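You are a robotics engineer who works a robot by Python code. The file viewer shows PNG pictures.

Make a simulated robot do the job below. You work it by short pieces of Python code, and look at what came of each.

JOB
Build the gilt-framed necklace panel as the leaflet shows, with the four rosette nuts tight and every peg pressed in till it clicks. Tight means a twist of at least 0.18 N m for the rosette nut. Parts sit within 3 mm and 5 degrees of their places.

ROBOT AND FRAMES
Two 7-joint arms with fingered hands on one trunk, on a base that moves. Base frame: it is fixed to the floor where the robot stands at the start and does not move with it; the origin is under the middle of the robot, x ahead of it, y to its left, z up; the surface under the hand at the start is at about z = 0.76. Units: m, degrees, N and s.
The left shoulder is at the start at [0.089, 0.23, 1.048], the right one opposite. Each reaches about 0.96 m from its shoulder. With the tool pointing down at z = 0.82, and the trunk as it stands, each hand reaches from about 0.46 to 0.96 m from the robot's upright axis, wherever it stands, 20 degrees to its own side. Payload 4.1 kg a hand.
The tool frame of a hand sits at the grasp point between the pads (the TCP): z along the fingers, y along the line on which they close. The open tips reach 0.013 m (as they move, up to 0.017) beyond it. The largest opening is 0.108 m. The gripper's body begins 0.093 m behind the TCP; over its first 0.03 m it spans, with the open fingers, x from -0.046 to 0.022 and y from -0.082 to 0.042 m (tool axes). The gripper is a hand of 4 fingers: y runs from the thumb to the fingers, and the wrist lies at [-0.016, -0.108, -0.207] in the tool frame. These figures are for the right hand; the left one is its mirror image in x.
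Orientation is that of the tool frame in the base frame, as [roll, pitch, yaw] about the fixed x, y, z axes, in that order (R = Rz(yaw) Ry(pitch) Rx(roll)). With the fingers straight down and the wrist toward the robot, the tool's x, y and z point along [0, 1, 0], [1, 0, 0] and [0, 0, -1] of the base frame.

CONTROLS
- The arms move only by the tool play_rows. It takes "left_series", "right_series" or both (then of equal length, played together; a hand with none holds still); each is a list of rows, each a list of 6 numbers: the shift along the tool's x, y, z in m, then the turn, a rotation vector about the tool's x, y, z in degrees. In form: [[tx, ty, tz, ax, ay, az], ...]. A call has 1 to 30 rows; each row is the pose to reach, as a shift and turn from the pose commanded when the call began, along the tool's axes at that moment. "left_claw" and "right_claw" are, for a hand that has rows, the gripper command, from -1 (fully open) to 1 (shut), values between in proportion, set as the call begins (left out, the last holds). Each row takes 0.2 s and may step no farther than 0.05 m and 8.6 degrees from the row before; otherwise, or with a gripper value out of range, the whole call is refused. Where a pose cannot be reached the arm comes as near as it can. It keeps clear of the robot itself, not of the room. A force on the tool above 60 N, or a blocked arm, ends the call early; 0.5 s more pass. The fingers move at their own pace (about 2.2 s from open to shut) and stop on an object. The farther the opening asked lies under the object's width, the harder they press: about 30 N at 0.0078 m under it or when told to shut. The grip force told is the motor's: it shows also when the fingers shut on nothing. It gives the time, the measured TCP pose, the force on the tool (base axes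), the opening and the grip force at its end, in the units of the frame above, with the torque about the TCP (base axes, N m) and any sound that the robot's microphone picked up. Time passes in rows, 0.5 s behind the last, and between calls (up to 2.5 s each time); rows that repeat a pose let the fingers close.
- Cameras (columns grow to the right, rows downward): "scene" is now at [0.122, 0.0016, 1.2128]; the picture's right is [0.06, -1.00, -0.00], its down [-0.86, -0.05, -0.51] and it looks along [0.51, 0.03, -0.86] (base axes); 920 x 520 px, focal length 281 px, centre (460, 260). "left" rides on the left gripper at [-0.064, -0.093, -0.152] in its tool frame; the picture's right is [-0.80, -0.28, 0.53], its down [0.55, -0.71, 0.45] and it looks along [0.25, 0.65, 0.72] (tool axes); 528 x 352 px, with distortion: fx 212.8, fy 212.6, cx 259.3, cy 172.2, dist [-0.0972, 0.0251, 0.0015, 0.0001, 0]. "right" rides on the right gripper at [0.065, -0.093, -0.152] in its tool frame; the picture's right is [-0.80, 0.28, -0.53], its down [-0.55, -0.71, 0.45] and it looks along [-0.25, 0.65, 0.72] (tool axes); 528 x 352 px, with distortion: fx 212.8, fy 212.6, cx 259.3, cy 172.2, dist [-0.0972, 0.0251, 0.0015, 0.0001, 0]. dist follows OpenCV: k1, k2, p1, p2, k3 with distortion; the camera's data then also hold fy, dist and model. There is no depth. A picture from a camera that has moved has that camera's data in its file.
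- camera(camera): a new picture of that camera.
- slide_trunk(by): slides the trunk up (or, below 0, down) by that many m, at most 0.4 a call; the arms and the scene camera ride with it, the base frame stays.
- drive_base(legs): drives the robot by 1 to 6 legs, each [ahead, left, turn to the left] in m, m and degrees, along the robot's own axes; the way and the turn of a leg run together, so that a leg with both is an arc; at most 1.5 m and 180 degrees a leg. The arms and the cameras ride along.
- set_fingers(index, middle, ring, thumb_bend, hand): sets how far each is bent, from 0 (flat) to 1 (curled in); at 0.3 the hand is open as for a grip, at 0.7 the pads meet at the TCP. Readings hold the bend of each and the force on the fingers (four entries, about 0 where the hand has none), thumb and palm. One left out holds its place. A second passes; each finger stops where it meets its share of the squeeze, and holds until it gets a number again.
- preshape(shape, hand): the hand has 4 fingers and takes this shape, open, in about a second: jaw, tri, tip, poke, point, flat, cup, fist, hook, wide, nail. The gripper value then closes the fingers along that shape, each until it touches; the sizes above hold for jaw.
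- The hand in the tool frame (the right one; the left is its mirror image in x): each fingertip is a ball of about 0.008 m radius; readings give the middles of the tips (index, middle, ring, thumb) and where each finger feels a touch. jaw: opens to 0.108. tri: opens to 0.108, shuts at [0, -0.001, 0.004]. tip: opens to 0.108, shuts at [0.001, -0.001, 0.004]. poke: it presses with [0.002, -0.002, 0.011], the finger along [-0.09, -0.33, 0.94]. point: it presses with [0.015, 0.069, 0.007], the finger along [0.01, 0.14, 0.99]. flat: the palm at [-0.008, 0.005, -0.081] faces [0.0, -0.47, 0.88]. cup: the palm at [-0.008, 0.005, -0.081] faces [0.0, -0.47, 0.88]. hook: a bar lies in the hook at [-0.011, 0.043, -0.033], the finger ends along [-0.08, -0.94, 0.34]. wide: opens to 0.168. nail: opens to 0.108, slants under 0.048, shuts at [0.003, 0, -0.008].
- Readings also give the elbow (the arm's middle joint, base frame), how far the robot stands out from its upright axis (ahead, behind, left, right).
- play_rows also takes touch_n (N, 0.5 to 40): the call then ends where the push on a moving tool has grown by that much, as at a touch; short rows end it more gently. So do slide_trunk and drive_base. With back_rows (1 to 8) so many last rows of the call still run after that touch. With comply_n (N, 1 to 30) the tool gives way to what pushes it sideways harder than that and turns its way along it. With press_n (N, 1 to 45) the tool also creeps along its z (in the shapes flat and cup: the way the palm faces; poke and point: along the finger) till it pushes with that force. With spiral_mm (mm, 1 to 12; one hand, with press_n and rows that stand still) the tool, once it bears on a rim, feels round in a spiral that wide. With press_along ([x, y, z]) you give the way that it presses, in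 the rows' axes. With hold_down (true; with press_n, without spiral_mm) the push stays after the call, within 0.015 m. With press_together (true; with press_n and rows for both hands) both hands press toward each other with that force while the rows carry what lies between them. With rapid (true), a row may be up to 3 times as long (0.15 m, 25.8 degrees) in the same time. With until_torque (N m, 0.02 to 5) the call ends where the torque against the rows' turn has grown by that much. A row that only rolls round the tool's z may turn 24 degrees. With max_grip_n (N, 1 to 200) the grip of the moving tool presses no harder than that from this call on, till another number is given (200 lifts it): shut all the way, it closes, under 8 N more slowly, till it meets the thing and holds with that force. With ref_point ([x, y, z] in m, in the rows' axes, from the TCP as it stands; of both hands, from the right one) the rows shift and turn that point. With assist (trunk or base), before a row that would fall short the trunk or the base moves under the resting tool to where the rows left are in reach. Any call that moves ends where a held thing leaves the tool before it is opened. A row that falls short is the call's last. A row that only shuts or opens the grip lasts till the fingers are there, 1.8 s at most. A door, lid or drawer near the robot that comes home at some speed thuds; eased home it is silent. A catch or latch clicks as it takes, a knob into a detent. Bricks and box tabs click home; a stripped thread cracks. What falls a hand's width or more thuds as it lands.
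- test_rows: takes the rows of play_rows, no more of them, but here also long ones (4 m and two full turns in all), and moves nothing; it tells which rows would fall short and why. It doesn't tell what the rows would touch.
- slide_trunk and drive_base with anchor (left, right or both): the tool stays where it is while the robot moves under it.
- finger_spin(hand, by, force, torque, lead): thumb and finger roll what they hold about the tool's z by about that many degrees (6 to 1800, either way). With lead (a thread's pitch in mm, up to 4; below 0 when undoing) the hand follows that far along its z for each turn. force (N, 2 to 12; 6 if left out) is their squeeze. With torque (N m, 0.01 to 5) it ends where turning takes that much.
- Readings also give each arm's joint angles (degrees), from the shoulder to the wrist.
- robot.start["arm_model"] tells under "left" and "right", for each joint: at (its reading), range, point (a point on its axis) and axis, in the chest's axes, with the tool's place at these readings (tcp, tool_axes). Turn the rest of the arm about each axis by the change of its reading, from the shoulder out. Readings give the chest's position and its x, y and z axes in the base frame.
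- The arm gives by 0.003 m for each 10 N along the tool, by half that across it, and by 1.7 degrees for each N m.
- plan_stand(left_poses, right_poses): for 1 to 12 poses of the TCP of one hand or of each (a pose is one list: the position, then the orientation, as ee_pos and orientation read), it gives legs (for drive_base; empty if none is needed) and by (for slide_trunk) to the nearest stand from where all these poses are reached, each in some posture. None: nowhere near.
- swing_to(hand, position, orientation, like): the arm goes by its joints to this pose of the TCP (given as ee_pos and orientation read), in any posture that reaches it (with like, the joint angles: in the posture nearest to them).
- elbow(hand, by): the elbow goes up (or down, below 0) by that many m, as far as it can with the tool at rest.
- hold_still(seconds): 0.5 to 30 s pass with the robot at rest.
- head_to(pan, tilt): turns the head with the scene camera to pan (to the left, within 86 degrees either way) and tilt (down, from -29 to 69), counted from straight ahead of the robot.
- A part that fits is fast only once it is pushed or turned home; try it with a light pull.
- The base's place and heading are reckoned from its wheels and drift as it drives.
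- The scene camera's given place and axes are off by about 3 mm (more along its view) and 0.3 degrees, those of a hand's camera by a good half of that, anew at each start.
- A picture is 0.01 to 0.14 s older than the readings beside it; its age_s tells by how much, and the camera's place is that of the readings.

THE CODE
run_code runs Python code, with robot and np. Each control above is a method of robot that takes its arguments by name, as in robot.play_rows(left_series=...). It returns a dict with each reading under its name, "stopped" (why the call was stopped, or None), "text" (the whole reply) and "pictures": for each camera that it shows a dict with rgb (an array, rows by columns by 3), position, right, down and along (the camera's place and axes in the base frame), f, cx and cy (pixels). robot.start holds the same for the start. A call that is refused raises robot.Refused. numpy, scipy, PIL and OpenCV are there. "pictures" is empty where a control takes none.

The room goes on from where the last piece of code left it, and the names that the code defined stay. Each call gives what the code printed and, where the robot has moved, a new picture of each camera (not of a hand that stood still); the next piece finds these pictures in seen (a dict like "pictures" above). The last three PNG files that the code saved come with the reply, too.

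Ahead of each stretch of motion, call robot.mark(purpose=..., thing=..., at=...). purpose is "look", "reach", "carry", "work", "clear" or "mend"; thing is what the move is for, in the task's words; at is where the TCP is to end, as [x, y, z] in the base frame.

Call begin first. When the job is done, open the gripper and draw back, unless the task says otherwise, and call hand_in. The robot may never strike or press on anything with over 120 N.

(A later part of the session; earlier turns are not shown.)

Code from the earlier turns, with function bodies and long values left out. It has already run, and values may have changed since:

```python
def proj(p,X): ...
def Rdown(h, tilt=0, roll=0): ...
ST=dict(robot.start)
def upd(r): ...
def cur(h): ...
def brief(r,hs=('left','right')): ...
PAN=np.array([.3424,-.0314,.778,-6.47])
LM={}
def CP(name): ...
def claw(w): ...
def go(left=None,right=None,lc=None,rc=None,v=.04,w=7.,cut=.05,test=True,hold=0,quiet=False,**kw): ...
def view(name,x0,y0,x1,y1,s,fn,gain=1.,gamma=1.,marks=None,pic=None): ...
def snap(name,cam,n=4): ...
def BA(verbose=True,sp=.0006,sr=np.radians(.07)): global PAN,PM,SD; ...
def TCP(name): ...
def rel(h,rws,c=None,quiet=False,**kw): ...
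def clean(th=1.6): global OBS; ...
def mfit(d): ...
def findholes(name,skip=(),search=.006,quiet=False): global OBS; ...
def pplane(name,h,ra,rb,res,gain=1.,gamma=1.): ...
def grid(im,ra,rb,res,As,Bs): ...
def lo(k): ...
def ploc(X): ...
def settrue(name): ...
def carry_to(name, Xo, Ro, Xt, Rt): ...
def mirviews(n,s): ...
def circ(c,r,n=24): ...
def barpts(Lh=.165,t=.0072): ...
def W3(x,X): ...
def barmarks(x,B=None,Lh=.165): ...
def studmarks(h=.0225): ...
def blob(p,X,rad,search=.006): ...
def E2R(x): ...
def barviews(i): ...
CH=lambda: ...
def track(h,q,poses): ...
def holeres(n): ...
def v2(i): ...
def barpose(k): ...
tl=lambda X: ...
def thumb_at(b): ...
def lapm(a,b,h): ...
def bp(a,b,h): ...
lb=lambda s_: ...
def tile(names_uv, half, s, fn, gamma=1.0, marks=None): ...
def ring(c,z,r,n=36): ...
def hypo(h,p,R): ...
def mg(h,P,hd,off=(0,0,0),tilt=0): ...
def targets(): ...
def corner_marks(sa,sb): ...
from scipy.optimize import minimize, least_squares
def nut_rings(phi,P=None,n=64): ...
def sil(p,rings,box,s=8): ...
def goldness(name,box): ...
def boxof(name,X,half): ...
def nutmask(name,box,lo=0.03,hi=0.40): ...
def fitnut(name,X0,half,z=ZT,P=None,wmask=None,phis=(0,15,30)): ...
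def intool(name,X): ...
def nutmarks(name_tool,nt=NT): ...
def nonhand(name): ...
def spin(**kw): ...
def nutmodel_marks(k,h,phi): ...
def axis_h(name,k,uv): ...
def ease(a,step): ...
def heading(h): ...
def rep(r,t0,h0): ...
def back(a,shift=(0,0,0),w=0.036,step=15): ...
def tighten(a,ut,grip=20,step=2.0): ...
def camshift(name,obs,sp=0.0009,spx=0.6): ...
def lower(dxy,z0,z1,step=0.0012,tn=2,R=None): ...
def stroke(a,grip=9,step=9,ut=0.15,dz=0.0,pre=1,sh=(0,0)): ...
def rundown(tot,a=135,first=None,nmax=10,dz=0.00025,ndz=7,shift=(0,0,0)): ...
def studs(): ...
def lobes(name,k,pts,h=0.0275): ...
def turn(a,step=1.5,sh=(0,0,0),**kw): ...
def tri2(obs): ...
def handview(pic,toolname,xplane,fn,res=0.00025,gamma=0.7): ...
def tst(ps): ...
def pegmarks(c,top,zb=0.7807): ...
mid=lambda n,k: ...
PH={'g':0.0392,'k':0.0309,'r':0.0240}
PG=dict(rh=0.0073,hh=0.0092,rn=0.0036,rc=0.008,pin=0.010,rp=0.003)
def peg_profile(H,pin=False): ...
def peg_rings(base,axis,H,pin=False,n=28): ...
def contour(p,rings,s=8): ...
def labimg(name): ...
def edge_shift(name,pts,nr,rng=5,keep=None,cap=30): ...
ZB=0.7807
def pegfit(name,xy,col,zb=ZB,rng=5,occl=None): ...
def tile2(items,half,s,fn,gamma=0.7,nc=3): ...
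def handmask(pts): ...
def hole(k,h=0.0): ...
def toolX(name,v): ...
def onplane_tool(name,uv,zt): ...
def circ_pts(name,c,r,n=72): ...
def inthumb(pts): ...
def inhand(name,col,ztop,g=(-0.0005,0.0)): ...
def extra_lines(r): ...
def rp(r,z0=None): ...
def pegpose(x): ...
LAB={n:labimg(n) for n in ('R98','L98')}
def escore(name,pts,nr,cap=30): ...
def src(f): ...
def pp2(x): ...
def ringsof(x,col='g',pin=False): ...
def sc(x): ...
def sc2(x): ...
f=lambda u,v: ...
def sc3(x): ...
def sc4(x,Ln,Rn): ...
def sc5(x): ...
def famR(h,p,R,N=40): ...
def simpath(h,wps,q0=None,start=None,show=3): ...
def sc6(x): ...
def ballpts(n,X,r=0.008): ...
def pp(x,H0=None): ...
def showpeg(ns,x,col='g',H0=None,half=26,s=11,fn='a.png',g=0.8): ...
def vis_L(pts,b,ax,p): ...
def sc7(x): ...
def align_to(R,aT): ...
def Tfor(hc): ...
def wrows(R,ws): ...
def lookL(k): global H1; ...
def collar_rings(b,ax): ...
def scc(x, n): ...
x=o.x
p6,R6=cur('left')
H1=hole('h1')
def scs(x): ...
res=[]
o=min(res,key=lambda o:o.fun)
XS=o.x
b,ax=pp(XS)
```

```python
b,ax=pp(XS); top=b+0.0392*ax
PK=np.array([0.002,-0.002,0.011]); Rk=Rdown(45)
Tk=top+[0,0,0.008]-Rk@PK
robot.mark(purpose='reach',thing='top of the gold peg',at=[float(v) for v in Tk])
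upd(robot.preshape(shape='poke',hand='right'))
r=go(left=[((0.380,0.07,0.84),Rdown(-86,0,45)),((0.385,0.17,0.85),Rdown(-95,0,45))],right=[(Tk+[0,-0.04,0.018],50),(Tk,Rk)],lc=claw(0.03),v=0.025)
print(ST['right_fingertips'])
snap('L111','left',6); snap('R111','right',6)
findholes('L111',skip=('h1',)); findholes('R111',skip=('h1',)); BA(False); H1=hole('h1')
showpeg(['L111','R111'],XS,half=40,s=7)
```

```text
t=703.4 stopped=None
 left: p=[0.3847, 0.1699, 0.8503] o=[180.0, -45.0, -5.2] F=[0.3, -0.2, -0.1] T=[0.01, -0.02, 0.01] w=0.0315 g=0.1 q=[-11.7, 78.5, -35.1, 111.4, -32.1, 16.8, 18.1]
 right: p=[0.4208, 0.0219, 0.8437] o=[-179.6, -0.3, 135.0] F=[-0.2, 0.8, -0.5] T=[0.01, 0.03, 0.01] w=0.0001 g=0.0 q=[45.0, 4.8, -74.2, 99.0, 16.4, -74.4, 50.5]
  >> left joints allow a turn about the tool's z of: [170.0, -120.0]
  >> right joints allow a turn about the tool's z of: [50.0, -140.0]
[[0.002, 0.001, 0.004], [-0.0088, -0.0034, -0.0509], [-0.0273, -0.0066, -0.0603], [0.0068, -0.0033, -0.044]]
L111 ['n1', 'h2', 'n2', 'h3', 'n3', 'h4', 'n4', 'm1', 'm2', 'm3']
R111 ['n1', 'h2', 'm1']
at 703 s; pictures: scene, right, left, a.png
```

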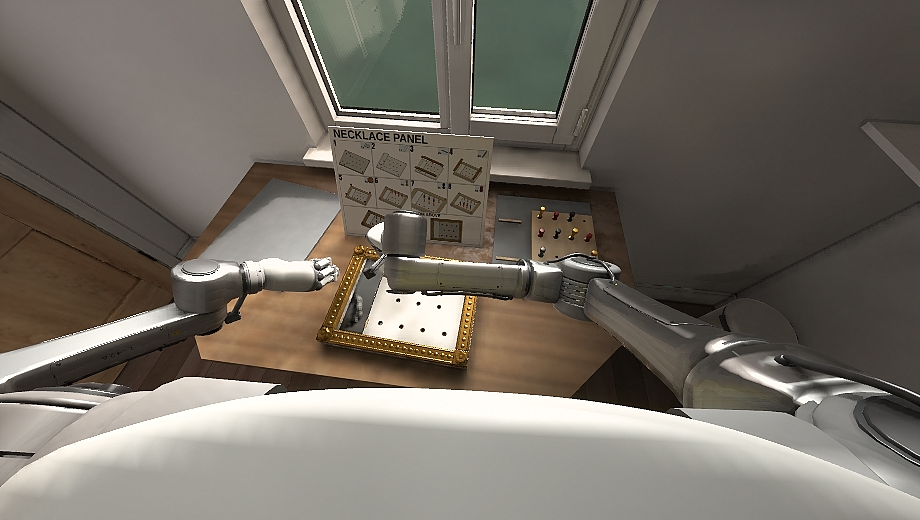

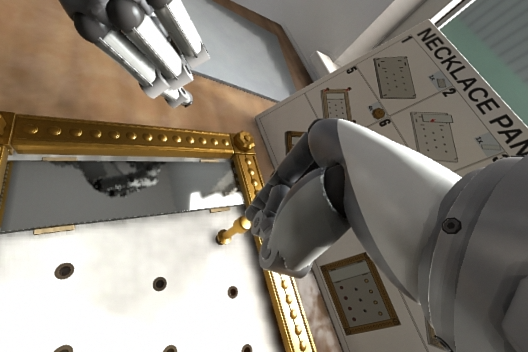

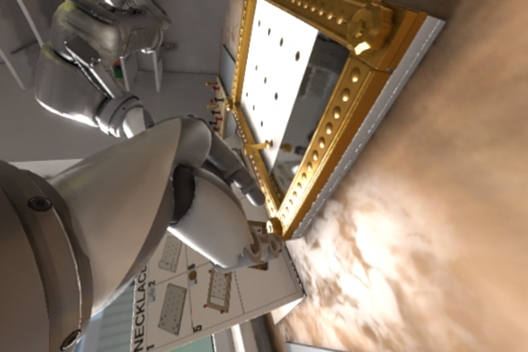

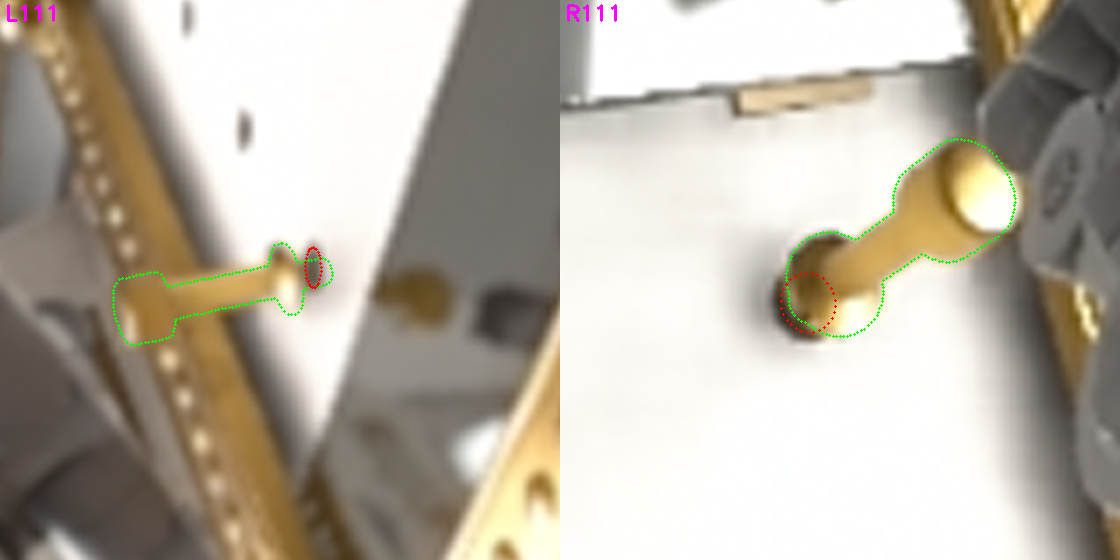

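```python
for n in ('L111','R111'): LAB[n]=labimg(n)
def scg(x,ns,col='g',H0=None):
    b,ax=pp(x,H0); rg=peg_rings(b,ax,PH[col]); s=0
    for n in ns:
        pts,nr=contour(CP(n),rg); s+=escore(n,pts,nr).mean()
    return -s
o=minimize(scg,XS,args=(['L111','R111','R110'],),method='Nelder-Mead',options=dict(initial_simplex=XS+np.vstack([np.zeros(5),np.diag([.5,.5,.5,1,1])]),maxfev=300)); XS=o.x; print(np.round(XS,1),o.fun)
b,ax=pp(XS); top=b+0.0392*ax; print((top-H1)*1000)
pT,RT=settrue('R111'); BALL=np.array([0.002,0.0005,0.004]); ballw=pT+RT@BALL
tg=top+0.0075*ax-0.001*np.array([ax[0],ax[1],0])/np.linalg.norm(ax[:2]); d=tg-ballw; print(d*1000)
robot.mark(purpose='work',thing='gold peg: press till it clicks',at=[float(v) for v in H1+[0,0,0.0392+0.011]])
ws=[[d[0],d[1],d[2]+0.004]]+[[d[0],d[1],d[2]+0.004-0.001*i] for i in range(1,8)]
r=rel('right',wrows(RT,ws),touch_n=2.5)
def lookP(k,x0,col='g',hk='h1',skip=('h1',),fit=True,half=32,s=9):
    nl,nr_='L%d'%k,'R%d'%k
    snap(nl,'left',6); snap(nr_,'right',6)
    findholes(nl,skip=skip,quiet=True); findholes(nr_,skip=skip,quiet=True); BA(False); H0=hole(hk)
    for n in (nl,nr_): LAB[n]=labimg(n)
    x=np.array(x0,float)
    if fit:
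        o=minimize(scg,x,args=([nl,nr_],col,H0),method='Nelder-Mead',options=dict(initial_simplex=x+np.vstack([np.zeros(5),np.diag([.5,.5,.7,1,1])]),maxfev=260)); x=o.x
        b,ax=pp(x,H0); print('peg',np.round(x,1),round(o.fun,2),'top',np.round((b+PH[col]*ax-H0)*1000,1))
    showpeg([nl,nr_],x,col,H0,half=half,s=s); return x
XS2=lookP(112,XS)
pT,RT=TCP('R112'); print('ball',(pT+RT@np.array(ST['right_fingertips'][0])-H1)*1000,ST.get('right_touch'))
```

```text
[1.6 0.8 6.1 8.8 4.8] -2.132320145990337
[ 7.6287  4.0236 44.752 ]
[-1.5087 -2.82   -7.5143]
t=705.3 stopped=stopped in row 7 (right hand): the force on the tool changed by as much as was asked; the commanded pose now lies on the row's line, as far along as the tool got
 right: p=[0.4193, 0.0197, 0.8372] o=[-179.7, -0.3, 135.0] F=[0.1, 0.7, 0.6] T=[0.04, 0.04, 0.02] w=0.0001 g=0.1 q=[44.7, 5.4, -75.1, 99.0, 16.0, -73.6, 51.0]
  >> right joints allow a turn about the tool's z of: [50.0, -140.0]
  >> stopped in row 7 (right hand): the force on the tool changed by as much as was asked; the commanded pose now lies on the row's line, as far along as the tool got
  tips [[0.002, 0.001, 0.004], [-0.0088, -0.0034, -0.0509], [-0.0273, -0.0066, -0.0603], [0.0068, -0.0033, -0.044]] [0.6, 0.0, 0.1, 0.0, 0.1, 0.0]
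peg [1.5 0.9 6.  8.9 5.5] -1.21 top [ 7.5  4.5 44.6]
ball [ 7.9458  4.5379 53.4591] [[0.0048, 0.0045, 0.0123], None, None, None]
at 705 s; pictures: scene, right, a.png
```

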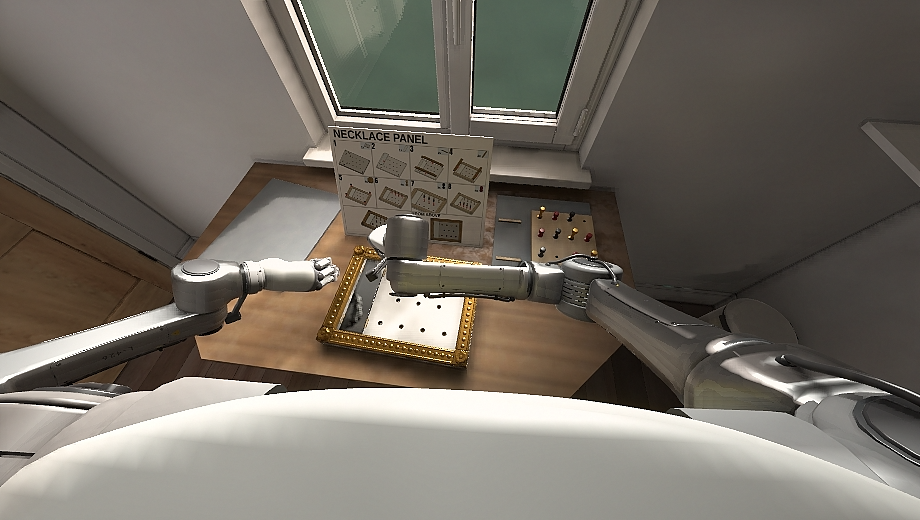

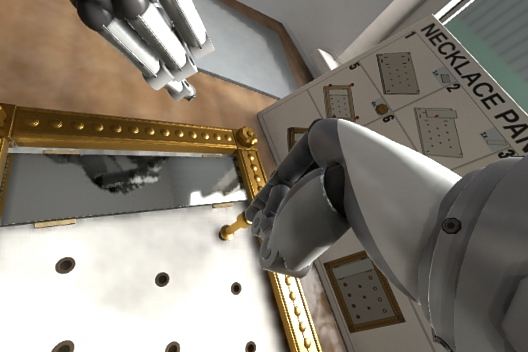

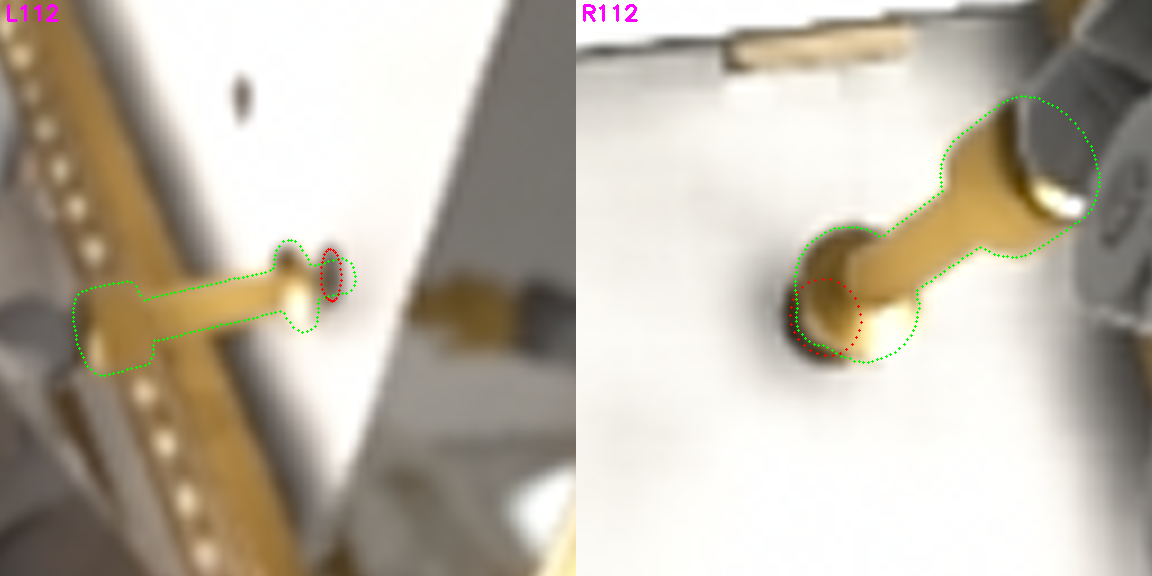

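```python
pT,RT=settrue('R112')
ws=[[-0.0003,-0.0002,-0.001],[-0.002,-0.0012,-0.0013],[-0.004,-0.0024,-0.0014],[-0.006,-0.0036,-0.0015],[-0.0075,-0.0045,-0.0016]]
r=rel('right',wrows(RT,ws+[ws[-1]]*2),touch_n=12)
print(ST['right_mean force'],ST.get('right_touch'))
XS3=lookP(113,[0.3,0.2,5.5,1,1])
pT,RT=TCP('R113'); print('ball',(pT+RT@np.array(ST['right_fingertips'][0])-H1)*1000)
```

```text
t=706.9 stopped=None
 right: p=[0.4104, 0.0154, 0.8366] o=[-179.9, -0.4, 135.1] F=[0.4, 0.2, 5.9] T=[0.01, 0.0, -0.01] w=0.0001 g=0.0 q=[43.9, 6.0, -75.4, 100.6, 15.3, -74.3, 51.4]
  >> right joints allow a turn about the tool's z of: [50.0, -150.0]
  tips [[0.002, -0.0001, 0.0027], [-0.0088, -0.0034, -0.0509], [-0.0273, -0.0066, -0.0603], [0.0054, -0.0042, -0.0445]] [5.0, 0.0, 0.1, 0.1, 0.0, 0.0]
[-0.03, 0.36, 5.24] [[0.0054, 0.0046, 0.0115], None, None, None]
peg [ 0.1  0.1  5.2 -2.1  0.2] -1.31 top [-1.4  0.3 44.4]
ball [-0.9353 -0.447  54.976 ]
at 707 s; pictures: scene, right, a.png
```

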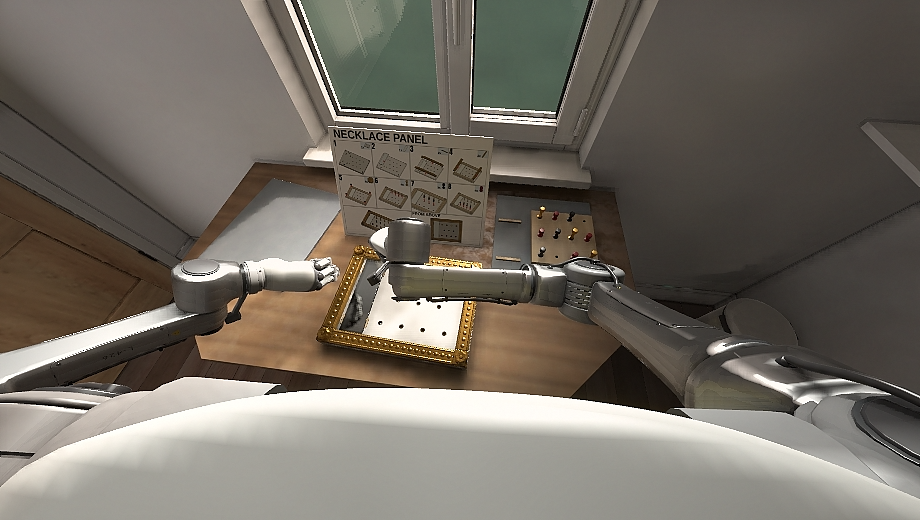

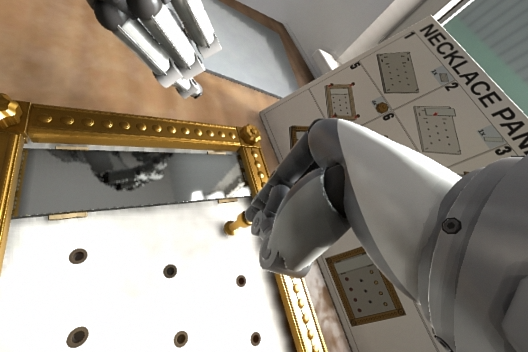

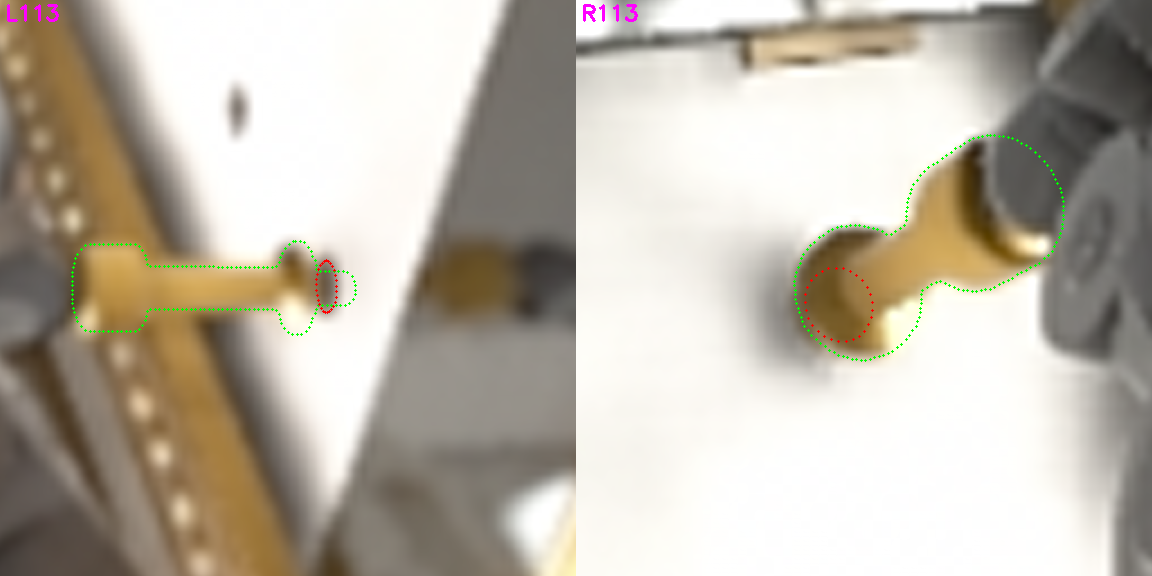

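```python
pT,RT=settrue('R113')
ws=[[0.0005*i,0.0001*i,-0.001*i] for i in range(1,5)]
r=rel('right',wrows(RT,ws+[ws[-1]]*2),touch_n=20)
print(ST['right_mean force'],ST.get('right_touch')); extra_lines(r)
XS4=lookP(114,[0.1,0.1,3,0,0])
pT,RT=TCP('R114'); print('ball',(pT+RT@np.array(ST['right_fingertips'][0])-H1)*1000)
```

```text
t=708.4 stopped=None
 right: p=[0.4119, 0.0152, 0.8358] o=[179.9, -0.4, 135.2] F=[0.3, 1.0, 9.1] T=[0.1, -0.03, -0.01] w=0.0001 g=0.0 q=[43.9, 5.9, -75.3, 100.0, 15.2, -73.6, 51.2]
  >> right joints allow a turn about the tool's z of: [50.0, -150.0]
  tips [[0.002, 0.0012, 0.0031], [-0.0088, -0.0034, -0.0509], [-0.0273, -0.0066, -0.0603], [0.0054, -0.0042, -0.0445]] [9.6, 0.0, 0.0, 0.0, 0.0, 0.0]
[-0.07, 1.26, 9.65] [[0.0048, 0.005, 0.0117], None, None, None]
peg [0.7 0.6 3.5 1.  1.6] -1.31 top [ 1.4  1.7 42.6]
ball [ 1.9847  1.6447 53.513 ]
at 708 s; pictures: scene, a.png
```

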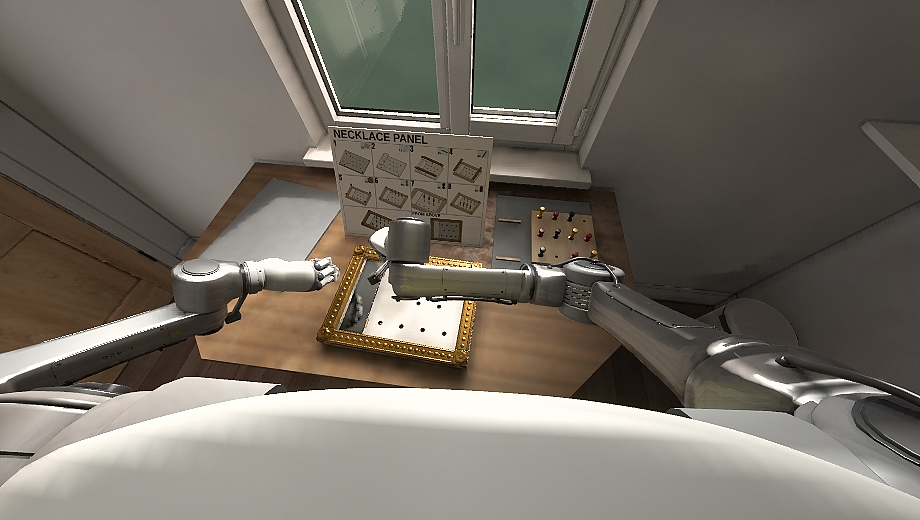

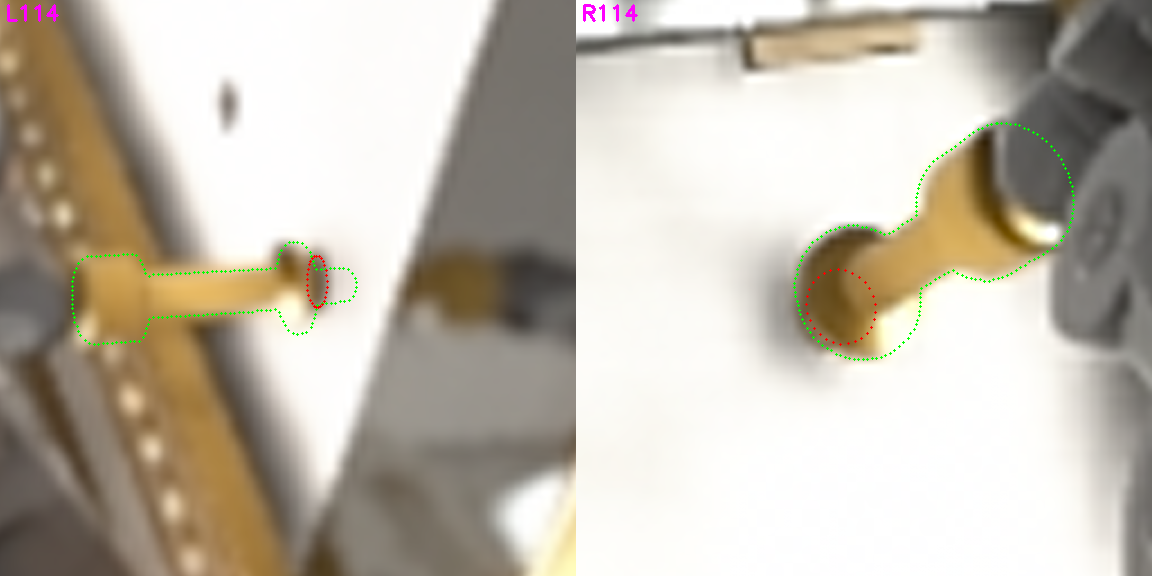

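```python
pT,RT=settrue('R114')
ws=[[-0.00015*i,-0.0002*i,-0.001*i] for i in range(1,7)]
r=rel('right',wrows(RT,ws+[ws[-1]]*2),touch_n=20)
print(ST['right_mean force'],ST.get('right_touch')); print([l for l in r['text'].split('\n') if 'sound' in l.lower() or 'click' in l.lower()])
XS5=lookP(115,[0.1,0.1,1,0,0])
pT,RT=TCP('R115'); print('ball',(pT+RT@np.array(ST['right_fingertips'][0])-H1)*1000)
```

```text
t=710.2 stopped=None
 right: p=[0.4126, 0.0142, 0.8314] o=[179.8, -0.4, 135.2] F=[0.2, 1.9, 11.7] T=[0.09, 0.02, 0.02] w=0.0001 g=0.0 q=[43.4, 6.0, -75.6, 99.6, 14.8, -72.9, 51.2]
 heard: snap
  >> right joints allow a turn about the tool's z of: [50.0, -150.0]
  >> heard: snap
  tips [[0.0034, -0.0014, 0.0027], [-0.0088, -0.0034, -0.0509], [-0.0273, -0.0066, -0.0603], [0.0054, -0.0042, -0.0445]] [11.9, 0.1, 0.1, 0.0, 0.0, 0.0]
[0.1, 1.27, 12.67] [[0.006, 0.0024, 0.0113], None, None, None]
[]
peg [ 0.5  0.1 -0.5 -1.5 -0.1] -1.44 top [-0.5  0.  38.7]
ball [-1.0738  0.0032 48.7432]
at 710 s; pictures: scene, right, a.png
```

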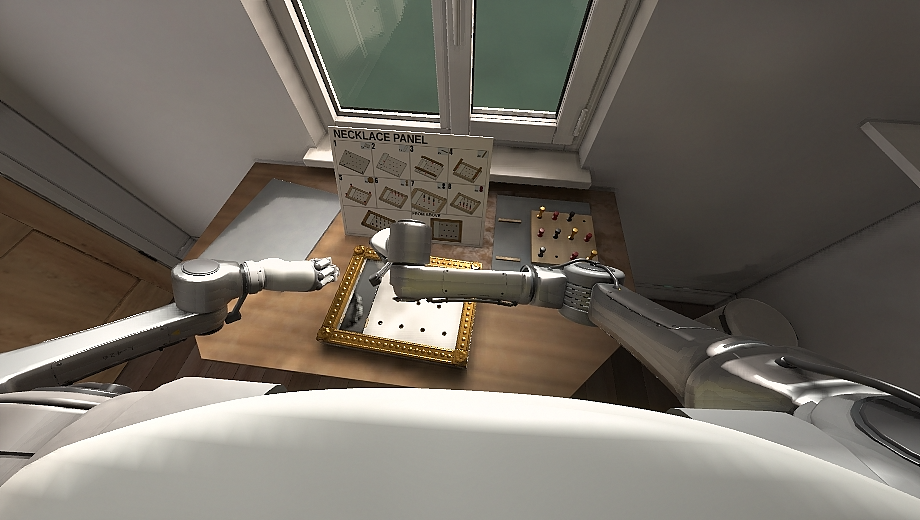

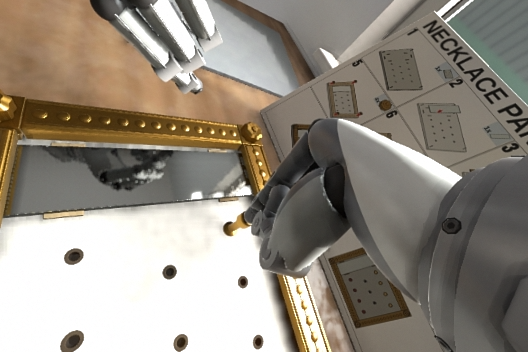

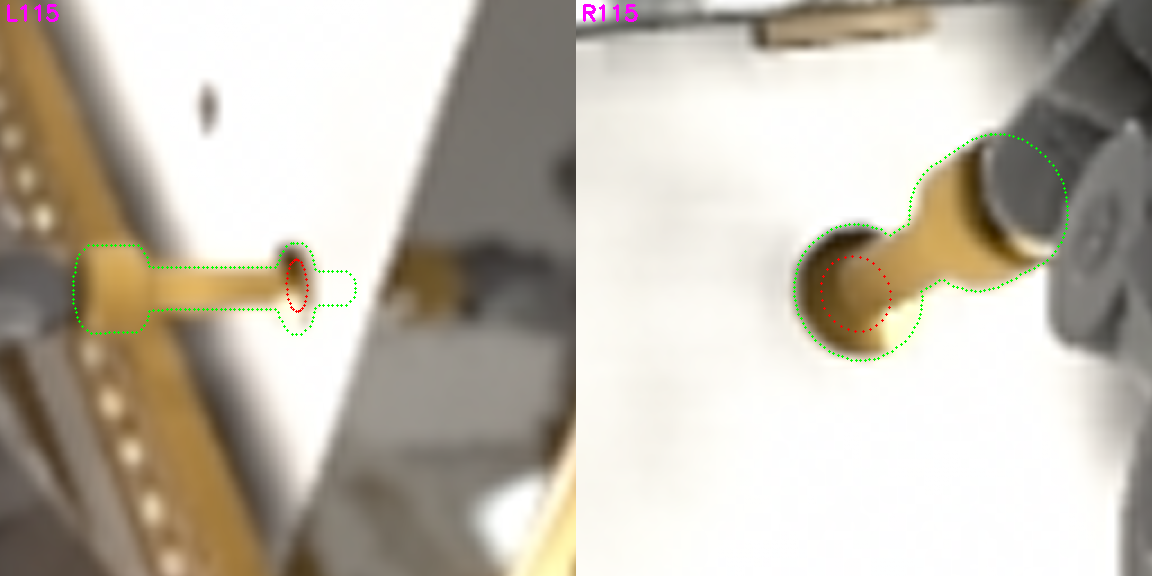

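```python
pT,RT=settrue('R115')
robot.mark(purpose='work',thing='gold peg: light pull to check it',at=[float(v) for v in H1+[0,0,0.039]])
r=rel('right',wrows(RT,[[0,0,0.006],[0,0,0.014],[0,0,0.020]]),quiet=True)
upd(robot.preshape(shape='tri',hand='right'))
GT=np.array([-0.0004,0.0015,-0.0003])   # peg top in the tool frame for the three-finger grip
Rg=Rdown(30); Tg=H1+[0,0,0.0392]-Rg@GT
r=go(right=[(Tg+[0,0,0.022],Rg),(Tg,Rg)],rc=claw(0.034),v=0.008,w=5,cut=0.005,hold=1)
r=rel('right',[[0]*6]*2,c=1.0,max_grip_n=8); print(ST['right_mean force'],ST.get('right_touch'))
r=rel('right',[[0,0,-0.0006*i,0,0,0] for i in (1,2,3,3,3)],touch_n=4); print(ST['right_mean force'],ST.get('right_touch'))
XS6=lookP(116,[0.1,0.1,0,0,0])
```

```text
t=714.2 stopped=None
 right: p=[0.408, 0.0157, 0.8195] o=[179.9, 0.0, 120.3] F=[-0.5, 0.7, -0.5] T=[-0.02, -0.01, 0.0] w=0.0332 g=0.0 q=[39.9, 1.6, -76.2, 96.3, 5.4, -81.0, 63.2]
  >> right joints allow a turn about the tool's z of: [30.0, -160.0]
t=716.3 stopped=None
 right: p=[0.4079, 0.0157, 0.8191] o=[179.9, 0.0, 120.3] F=[-0.6, -0.3, 0.2] T=[-0.01, 0.04, 0.01] w=0.0078 g=7.6 q=[39.8, 1.6, -76.2, 96.3, 5.4, -81.0, 63.2]
  >> right joints allow a turn about the tool's z of: [30.0, -160.0]
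  tips [[0.0097, 0.0082, 0.0048], [-0.0087, 0.0122, 0.0039], [-0.0264, -0.0077, -0.0673], [0.0002, -0.013, 0.0029]] [2.9, 4.1, 0.1, 0.1, 6.2, 0.1]
[0.19, 0.23, 0.11] [[0.0048, 0.0055, 0.0039], [-0.0058, 0.0057, 0.0041], None, [-0.0002, -0.0074, 0.0033]]
t=717.5 stopped=None
 right: p=[0.408, 0.0155, 0.8197] o=[179.9, 0.0, 120.3] F=[0.0, -0.3, -1.9] T=[0.01, -0.04, -0.02] w=0.0077 g=7.8 q=[39.8, 1.6, -76.2, 96.4, 5.4, -81.1, 63.1]
  >> right joints allow a turn about the tool's z of: [30.0, -160.0]
  tips [[0.0097, 0.0082, 0.0048], [-0.0087, 0.0122, 0.0039], [-0.028, -0.0042, -0.0714], [0.0002, -0.013, 0.0029]] [2.8, 3.9, 0.1, 0.1, 5.8, 0.0]
[-0.16, 0.68, -2.71] [[0.0051, 0.005, 0.0035], [-0.0066, 0.0063, 0.0041], None, [-0.0002, -0.0061, 0.0037]]
peg [ 0.1  0.  -0.1  0.7 -0.1] -1.23 top [ 0.6 -0.1 39.1]
at 718 s; pictures: scene, right, a.png
```

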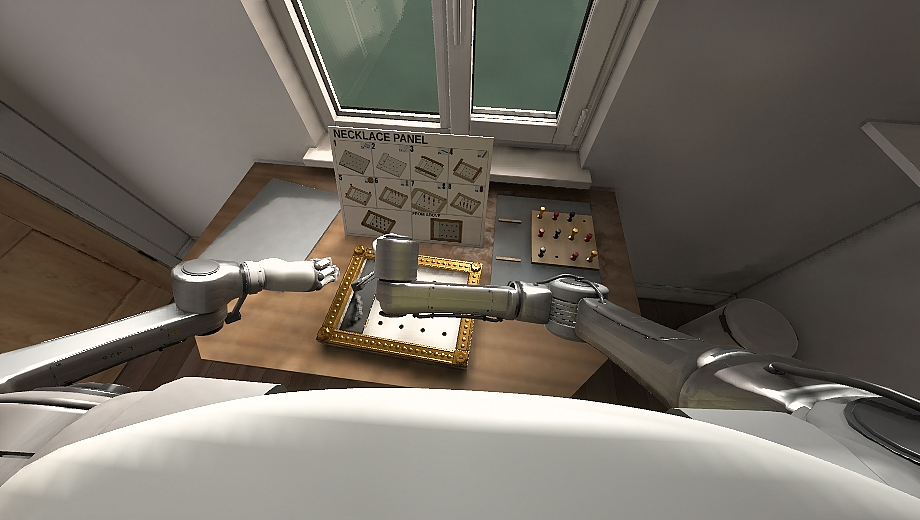

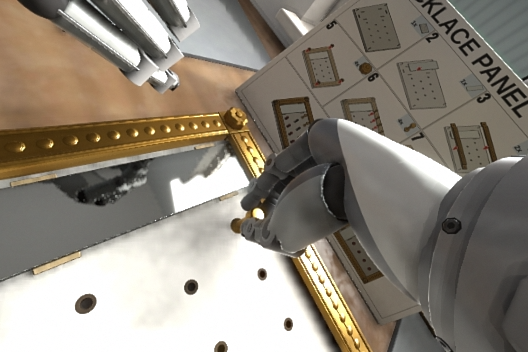

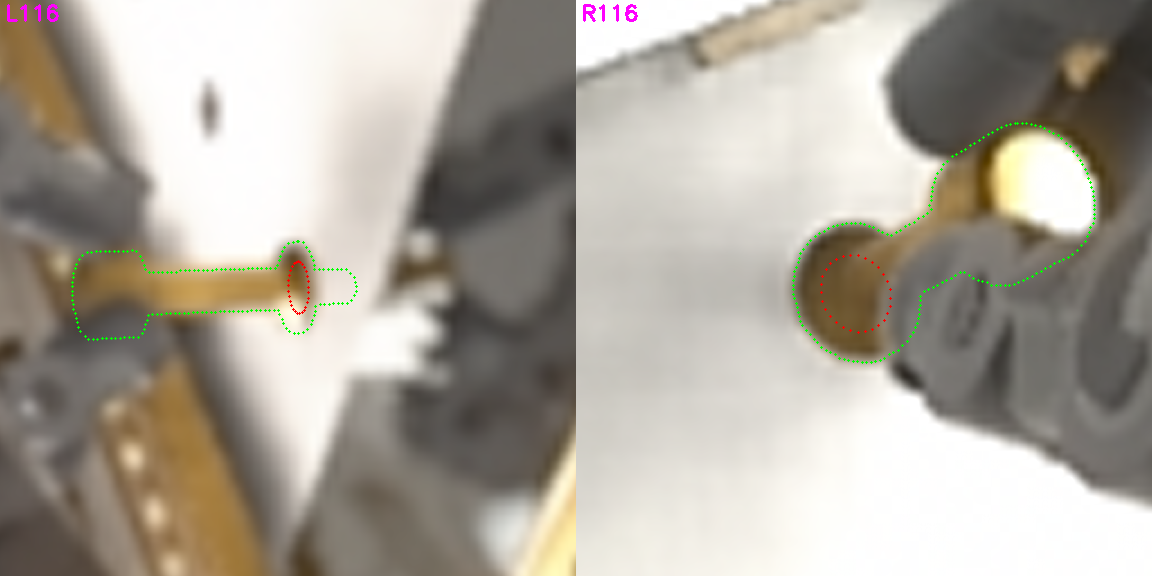

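```python
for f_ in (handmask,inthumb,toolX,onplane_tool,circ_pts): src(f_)
print({k:np.round(LM[k],4) for k in LM if k[0] in 'gkr' and len(k)==3})
PXY={k:np.array(LM[k][:2]) for k in ['g00','g12','g23','k02','k11','k20','r01','r10','r13','r22']}
def hoverT(k,hd=20,up=0.026):
    R=Rdown(hd); return np.r_[PXY[k],ZB+PH[k[0]]+up]-R@GT,R
p,R=cur('right'); Th_,Rh_=hoverT('g23')
robot.mark(purpose='clear',thing='gold peg',at=[float(v) for v in p+[0,0,0.03]])
r=rel('right',[[0,0,0.0015,0,0,0]]*2,c=claw(0.034),quiet=True)
robot.mark(purpose='reach',thing='second gold peg',at=[float(v) for v in Th_])
r=go(right=[(p+[0,0,0.045],30),(Th_+[-0.01,0.06,0.03],20),(Th_,20)],cut=0.02)
snap('R117','right',6); snap('S117','scene',3)
def showpick(n,k,xy=None):
    xy=PXY[k] if xy is None else xy
    p=CP(n); b=np.r_[xy,ZB]
    tile2([(n,tuple(np.ravel(proj(p,b+[0,0,0.02]))),[(contour(p,peg_rings(b,[0,0,1],PH[k[0]]))[0],(0,255,0))])],34,10,'a.png',gamma=0.7)
showpick('R117','g23')
```

```text
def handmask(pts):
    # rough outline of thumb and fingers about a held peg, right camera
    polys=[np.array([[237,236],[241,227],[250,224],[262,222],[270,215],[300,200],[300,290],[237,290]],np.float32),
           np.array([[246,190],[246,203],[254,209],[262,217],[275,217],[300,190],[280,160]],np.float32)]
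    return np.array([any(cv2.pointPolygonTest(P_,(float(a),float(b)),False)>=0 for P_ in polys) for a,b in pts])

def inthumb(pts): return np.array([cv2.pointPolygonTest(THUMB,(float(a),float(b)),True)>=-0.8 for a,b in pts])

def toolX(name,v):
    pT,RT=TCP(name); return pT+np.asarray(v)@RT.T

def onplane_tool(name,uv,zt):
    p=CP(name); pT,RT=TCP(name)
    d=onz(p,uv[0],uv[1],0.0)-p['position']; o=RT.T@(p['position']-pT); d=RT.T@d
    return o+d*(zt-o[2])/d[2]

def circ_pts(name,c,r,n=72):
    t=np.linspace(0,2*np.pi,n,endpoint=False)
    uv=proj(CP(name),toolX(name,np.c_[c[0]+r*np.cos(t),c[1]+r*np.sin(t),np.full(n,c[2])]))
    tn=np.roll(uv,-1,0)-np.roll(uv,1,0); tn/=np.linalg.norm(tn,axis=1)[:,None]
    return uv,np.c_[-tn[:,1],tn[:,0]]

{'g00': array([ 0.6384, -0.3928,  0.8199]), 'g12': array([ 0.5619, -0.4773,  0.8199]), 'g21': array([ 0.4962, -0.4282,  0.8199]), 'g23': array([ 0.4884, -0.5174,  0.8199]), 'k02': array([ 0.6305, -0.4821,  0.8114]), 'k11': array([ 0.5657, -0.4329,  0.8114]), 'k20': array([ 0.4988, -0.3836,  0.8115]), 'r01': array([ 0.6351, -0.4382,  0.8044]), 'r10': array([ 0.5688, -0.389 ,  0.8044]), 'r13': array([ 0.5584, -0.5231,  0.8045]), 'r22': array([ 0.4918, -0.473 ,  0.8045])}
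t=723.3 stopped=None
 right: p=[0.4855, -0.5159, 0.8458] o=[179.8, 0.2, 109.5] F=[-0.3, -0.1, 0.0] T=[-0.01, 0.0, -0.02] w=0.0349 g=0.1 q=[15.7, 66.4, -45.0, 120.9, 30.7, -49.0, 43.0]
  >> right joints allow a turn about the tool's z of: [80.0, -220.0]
at 723 s; pictures: scene, right, a.png
```

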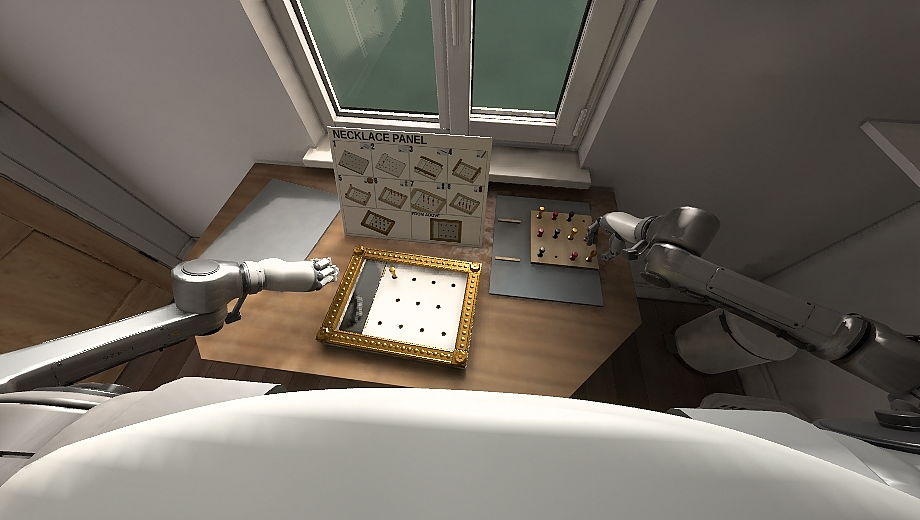

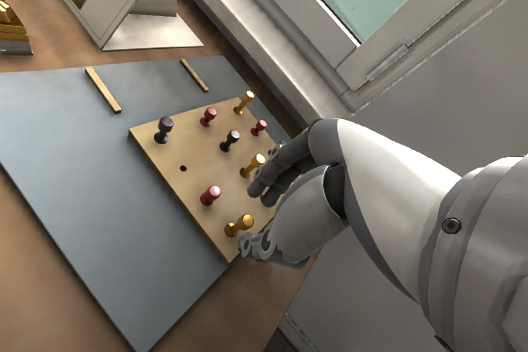

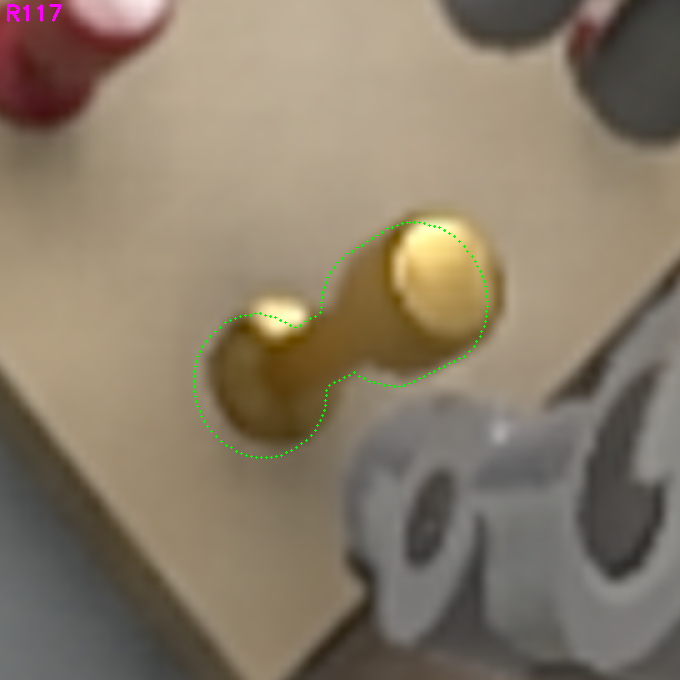

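```python
def aimpeg(n,k):
    xy,s_,pts=pegfit(n,PXY[k],k[0])
    t=intool(n,np.r_[xy,ZB+PH[k[0]]]); d=t-GT
    print(k,'xy',np.round(xy,4),'score',round(s_,2),'shift tool',np.round(d*1000,1))
    showpick(n,k,xy); return d,s_
def takepeg(k,d,what):
    p,R=cur('right')
    robot.mark(purpose='reach',thing=what,at=[float(v) for v in p+R@d])
    r=rel('right',[[d[0]*min(1,2*f),d[1]*min(1,2*f),d[2]*f,0,0,0] for f in (0.25,0.55,0.8,0.95,1.0)],touch_n=4,quiet=True)
    if r['stopped']: print('STOP',r['stopped']); brief(r,('right',)); return False
    r=rel('right',[[0]*6]*2,c=1.0,max_grip_n=10)
    print(ST.get('right_touch'))
    return 0.004<ST['right_width']<0.012
d,s_=aimpeg('R117','g23')
ok=takepeg('g23',d,'second gold peg'); print(ok)
snap('R118','right',6)
I=inhand('R118','g',GT[2]); print({k:np.round(np.array(v)*(1000 if k in('collar','top','tip') else 1),1) for k,v in I.items() if k not in('pc','pt')})
tile2([('R118',(250,218),[(I['pc'],(0,255,0)),(I['pt'],(0,255,255))])],26,12,'b.png')
```

```text
g23 xy [ 0.4906 -0.518 ] score 0.65 shift tool [-3.6  3.4 26.4]
t=726.9 stopped=None
 right: p=[0.489, -0.5187, 0.8181] o=[179.8, 0.2, 109.5] F=[-0.2, -0.3, 0.8] T=[0.01, -0.02, -0.02] w=0.0056 g=7.2 q=[14.9, 63.9, -45.8, 117.2, 29.0, -46.8, 41.7]
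  >> right joints allow a turn about the tool's z of: [90.0, -220.0]
  tips [[0.0094, 0.009, 0.0039], [-0.0091, 0.0084, 0.0056], [-0.0267, -0.0079, -0.0625], [0.0002, -0.0149, 0.0033]] [2.0, 4.8, 0.0, 0.0, 5.5, 0.0]
[[0.0052, 0.0045, 0.0057], [-0.0058, 0.0042, 0.0044], None, [-0.0014, -0.008, 0.0037]]
True
{'collar': array([ 0.6,  1.4, 38.4]), 'top': array([-0.8,  0.2, -0.3]), 'tilt': array([2. , 1.8]), 'tip': array([ 0.9,  1.6, 46.4]), 's': array([0.6, 0.9])}
at 727 s; pictures: scene, right, a.png, b.png
```

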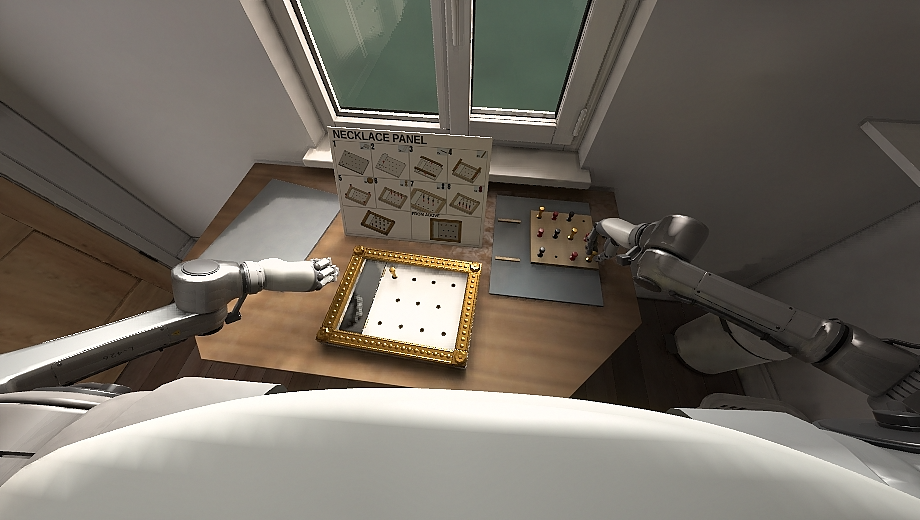

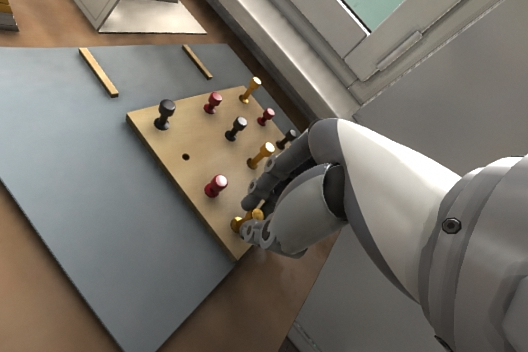

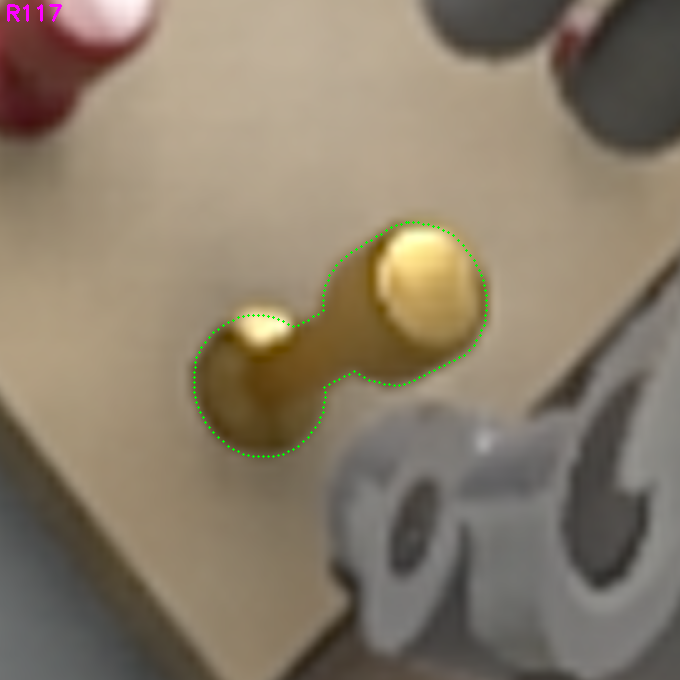

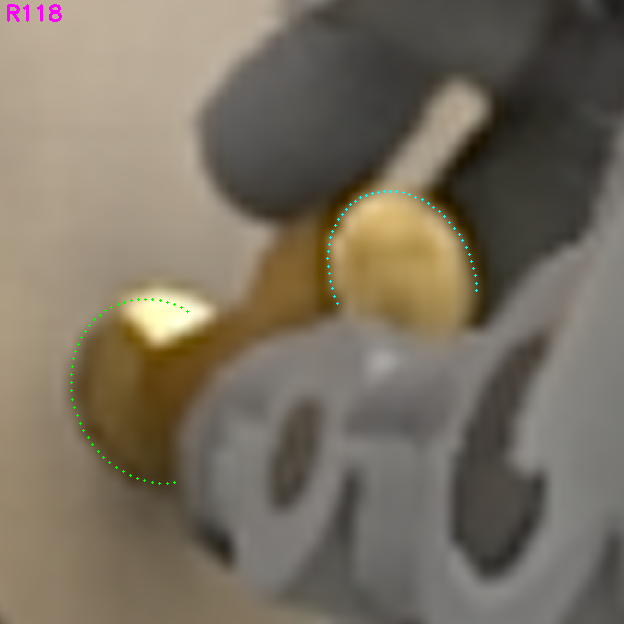

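```python
FILLED=['h1']
def carry(col,hk,what,tip,hd=20):
    p,R=cur('right'); Rc=Rdown(hd); H0=hole(hk)
    T=H0+[0,0,0.009]-Rc@np.array([tip[0],tip[1],GT[2]+PH[col]+PG['pin']])
    zc=0.8345+PH[col]+PG['pin']
    robot.mark(purpose='carry',thing=what,at=[float(v) for v in T])
    r=rel('right',[[0,0,-z,0,0,0] for z in (0.003,0.009,0.018)],quiet=True)
    p,R=cur('right')
    r=go(right=[(np.r_[p[:2],zc],R),(np.r_[T[:2],zc],Rc),(T,Rc)],cut=0.025,v=0.035)
    return r
r=carry('g','h2','second gold peg',I['tip'])
def lookH(k,col,hk,x0=None,half=30,s=9):
    # held peg above/in its hole: stereo fit
    nl,nr_='L%d'%k,'R%d'%k
    snap(nl,'left',6); snap(nr_,'right',6)
    sk=tuple(FILLED)+(hk,)
    findholes(nl,skip=sk); findholes(nr_,skip=sk); BA(False); H0=hole(hk)
    for n in (nl,nr_): LAB[n]=labimg(n)
    return nl,nr_,H0
nl,nr_,H0=lookH(119,'g','h2')
I=inhand(nr_,'g',GT[2]); print({k:np.round(np.array(v)*(1000 if k in('collar','top','tip') else 1),1) for k,v in I.items() if k not in('pc','pt')})
c_=toolX(nr_,I['collar']+[0,0,0.0005]); t_=toolX(nr_,I['top']); ax=(t_-c_)/np.linalg.norm(t_-c_)
x=np.r_[(c_-H0)*1000,np.degrees(ax[:2])]; print(np.round(x,1),'tip',np.round((c_-ax*PG['pin']-H0)*1000,1)); holeres(nl); holeres(nr_); print(PAN)
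showpeg([nl,nr_],x,'g',H0,half=30,s=9)
```

```text
t=733.0 stopped=None
 right: p=[0.403, -0.04, 0.8396] o=[-179.9, -0.3, 110.0] F=[0.3, 0.7, -1.0] T=[-0.01, 0.01, 0.0] w=0.0067 g=9.7 q=[37.8, 6.6, -75.5, 106.3, 3.0, -91.2, 70.6]
  >> right joints allow a turn about the tool's z of: [40.0, -250.0]
L119 ['n1', 'n2', 'h3', 'n3', 'h4', 'n4', 'm1', 'm2', 'm3']
R119 ['n1', 'n2', 'h3', 'h4', 'm1', 'm2', 'm3']
{'collar': array([-0.4,  1.7, 38.4]), 'top': array([-1.2,  0.2, -0.3]), 'tilt': array([1.1, 2.2]), 'tip': array([-0.3,  2. , 46.4]), 's': array([0.9, 0.9])}
[ 0.3 -2.5 21.2 -1.4 -2. ] tip [ 0.6 -2.1 11.4]
L119 9 [-0. -0.]
R119 7 [ 0.01 -0.  ]
[ 0.3389 -0.0243  0.7801 -6.3825]
at 733 s; pictures: scene, right, a.png
```

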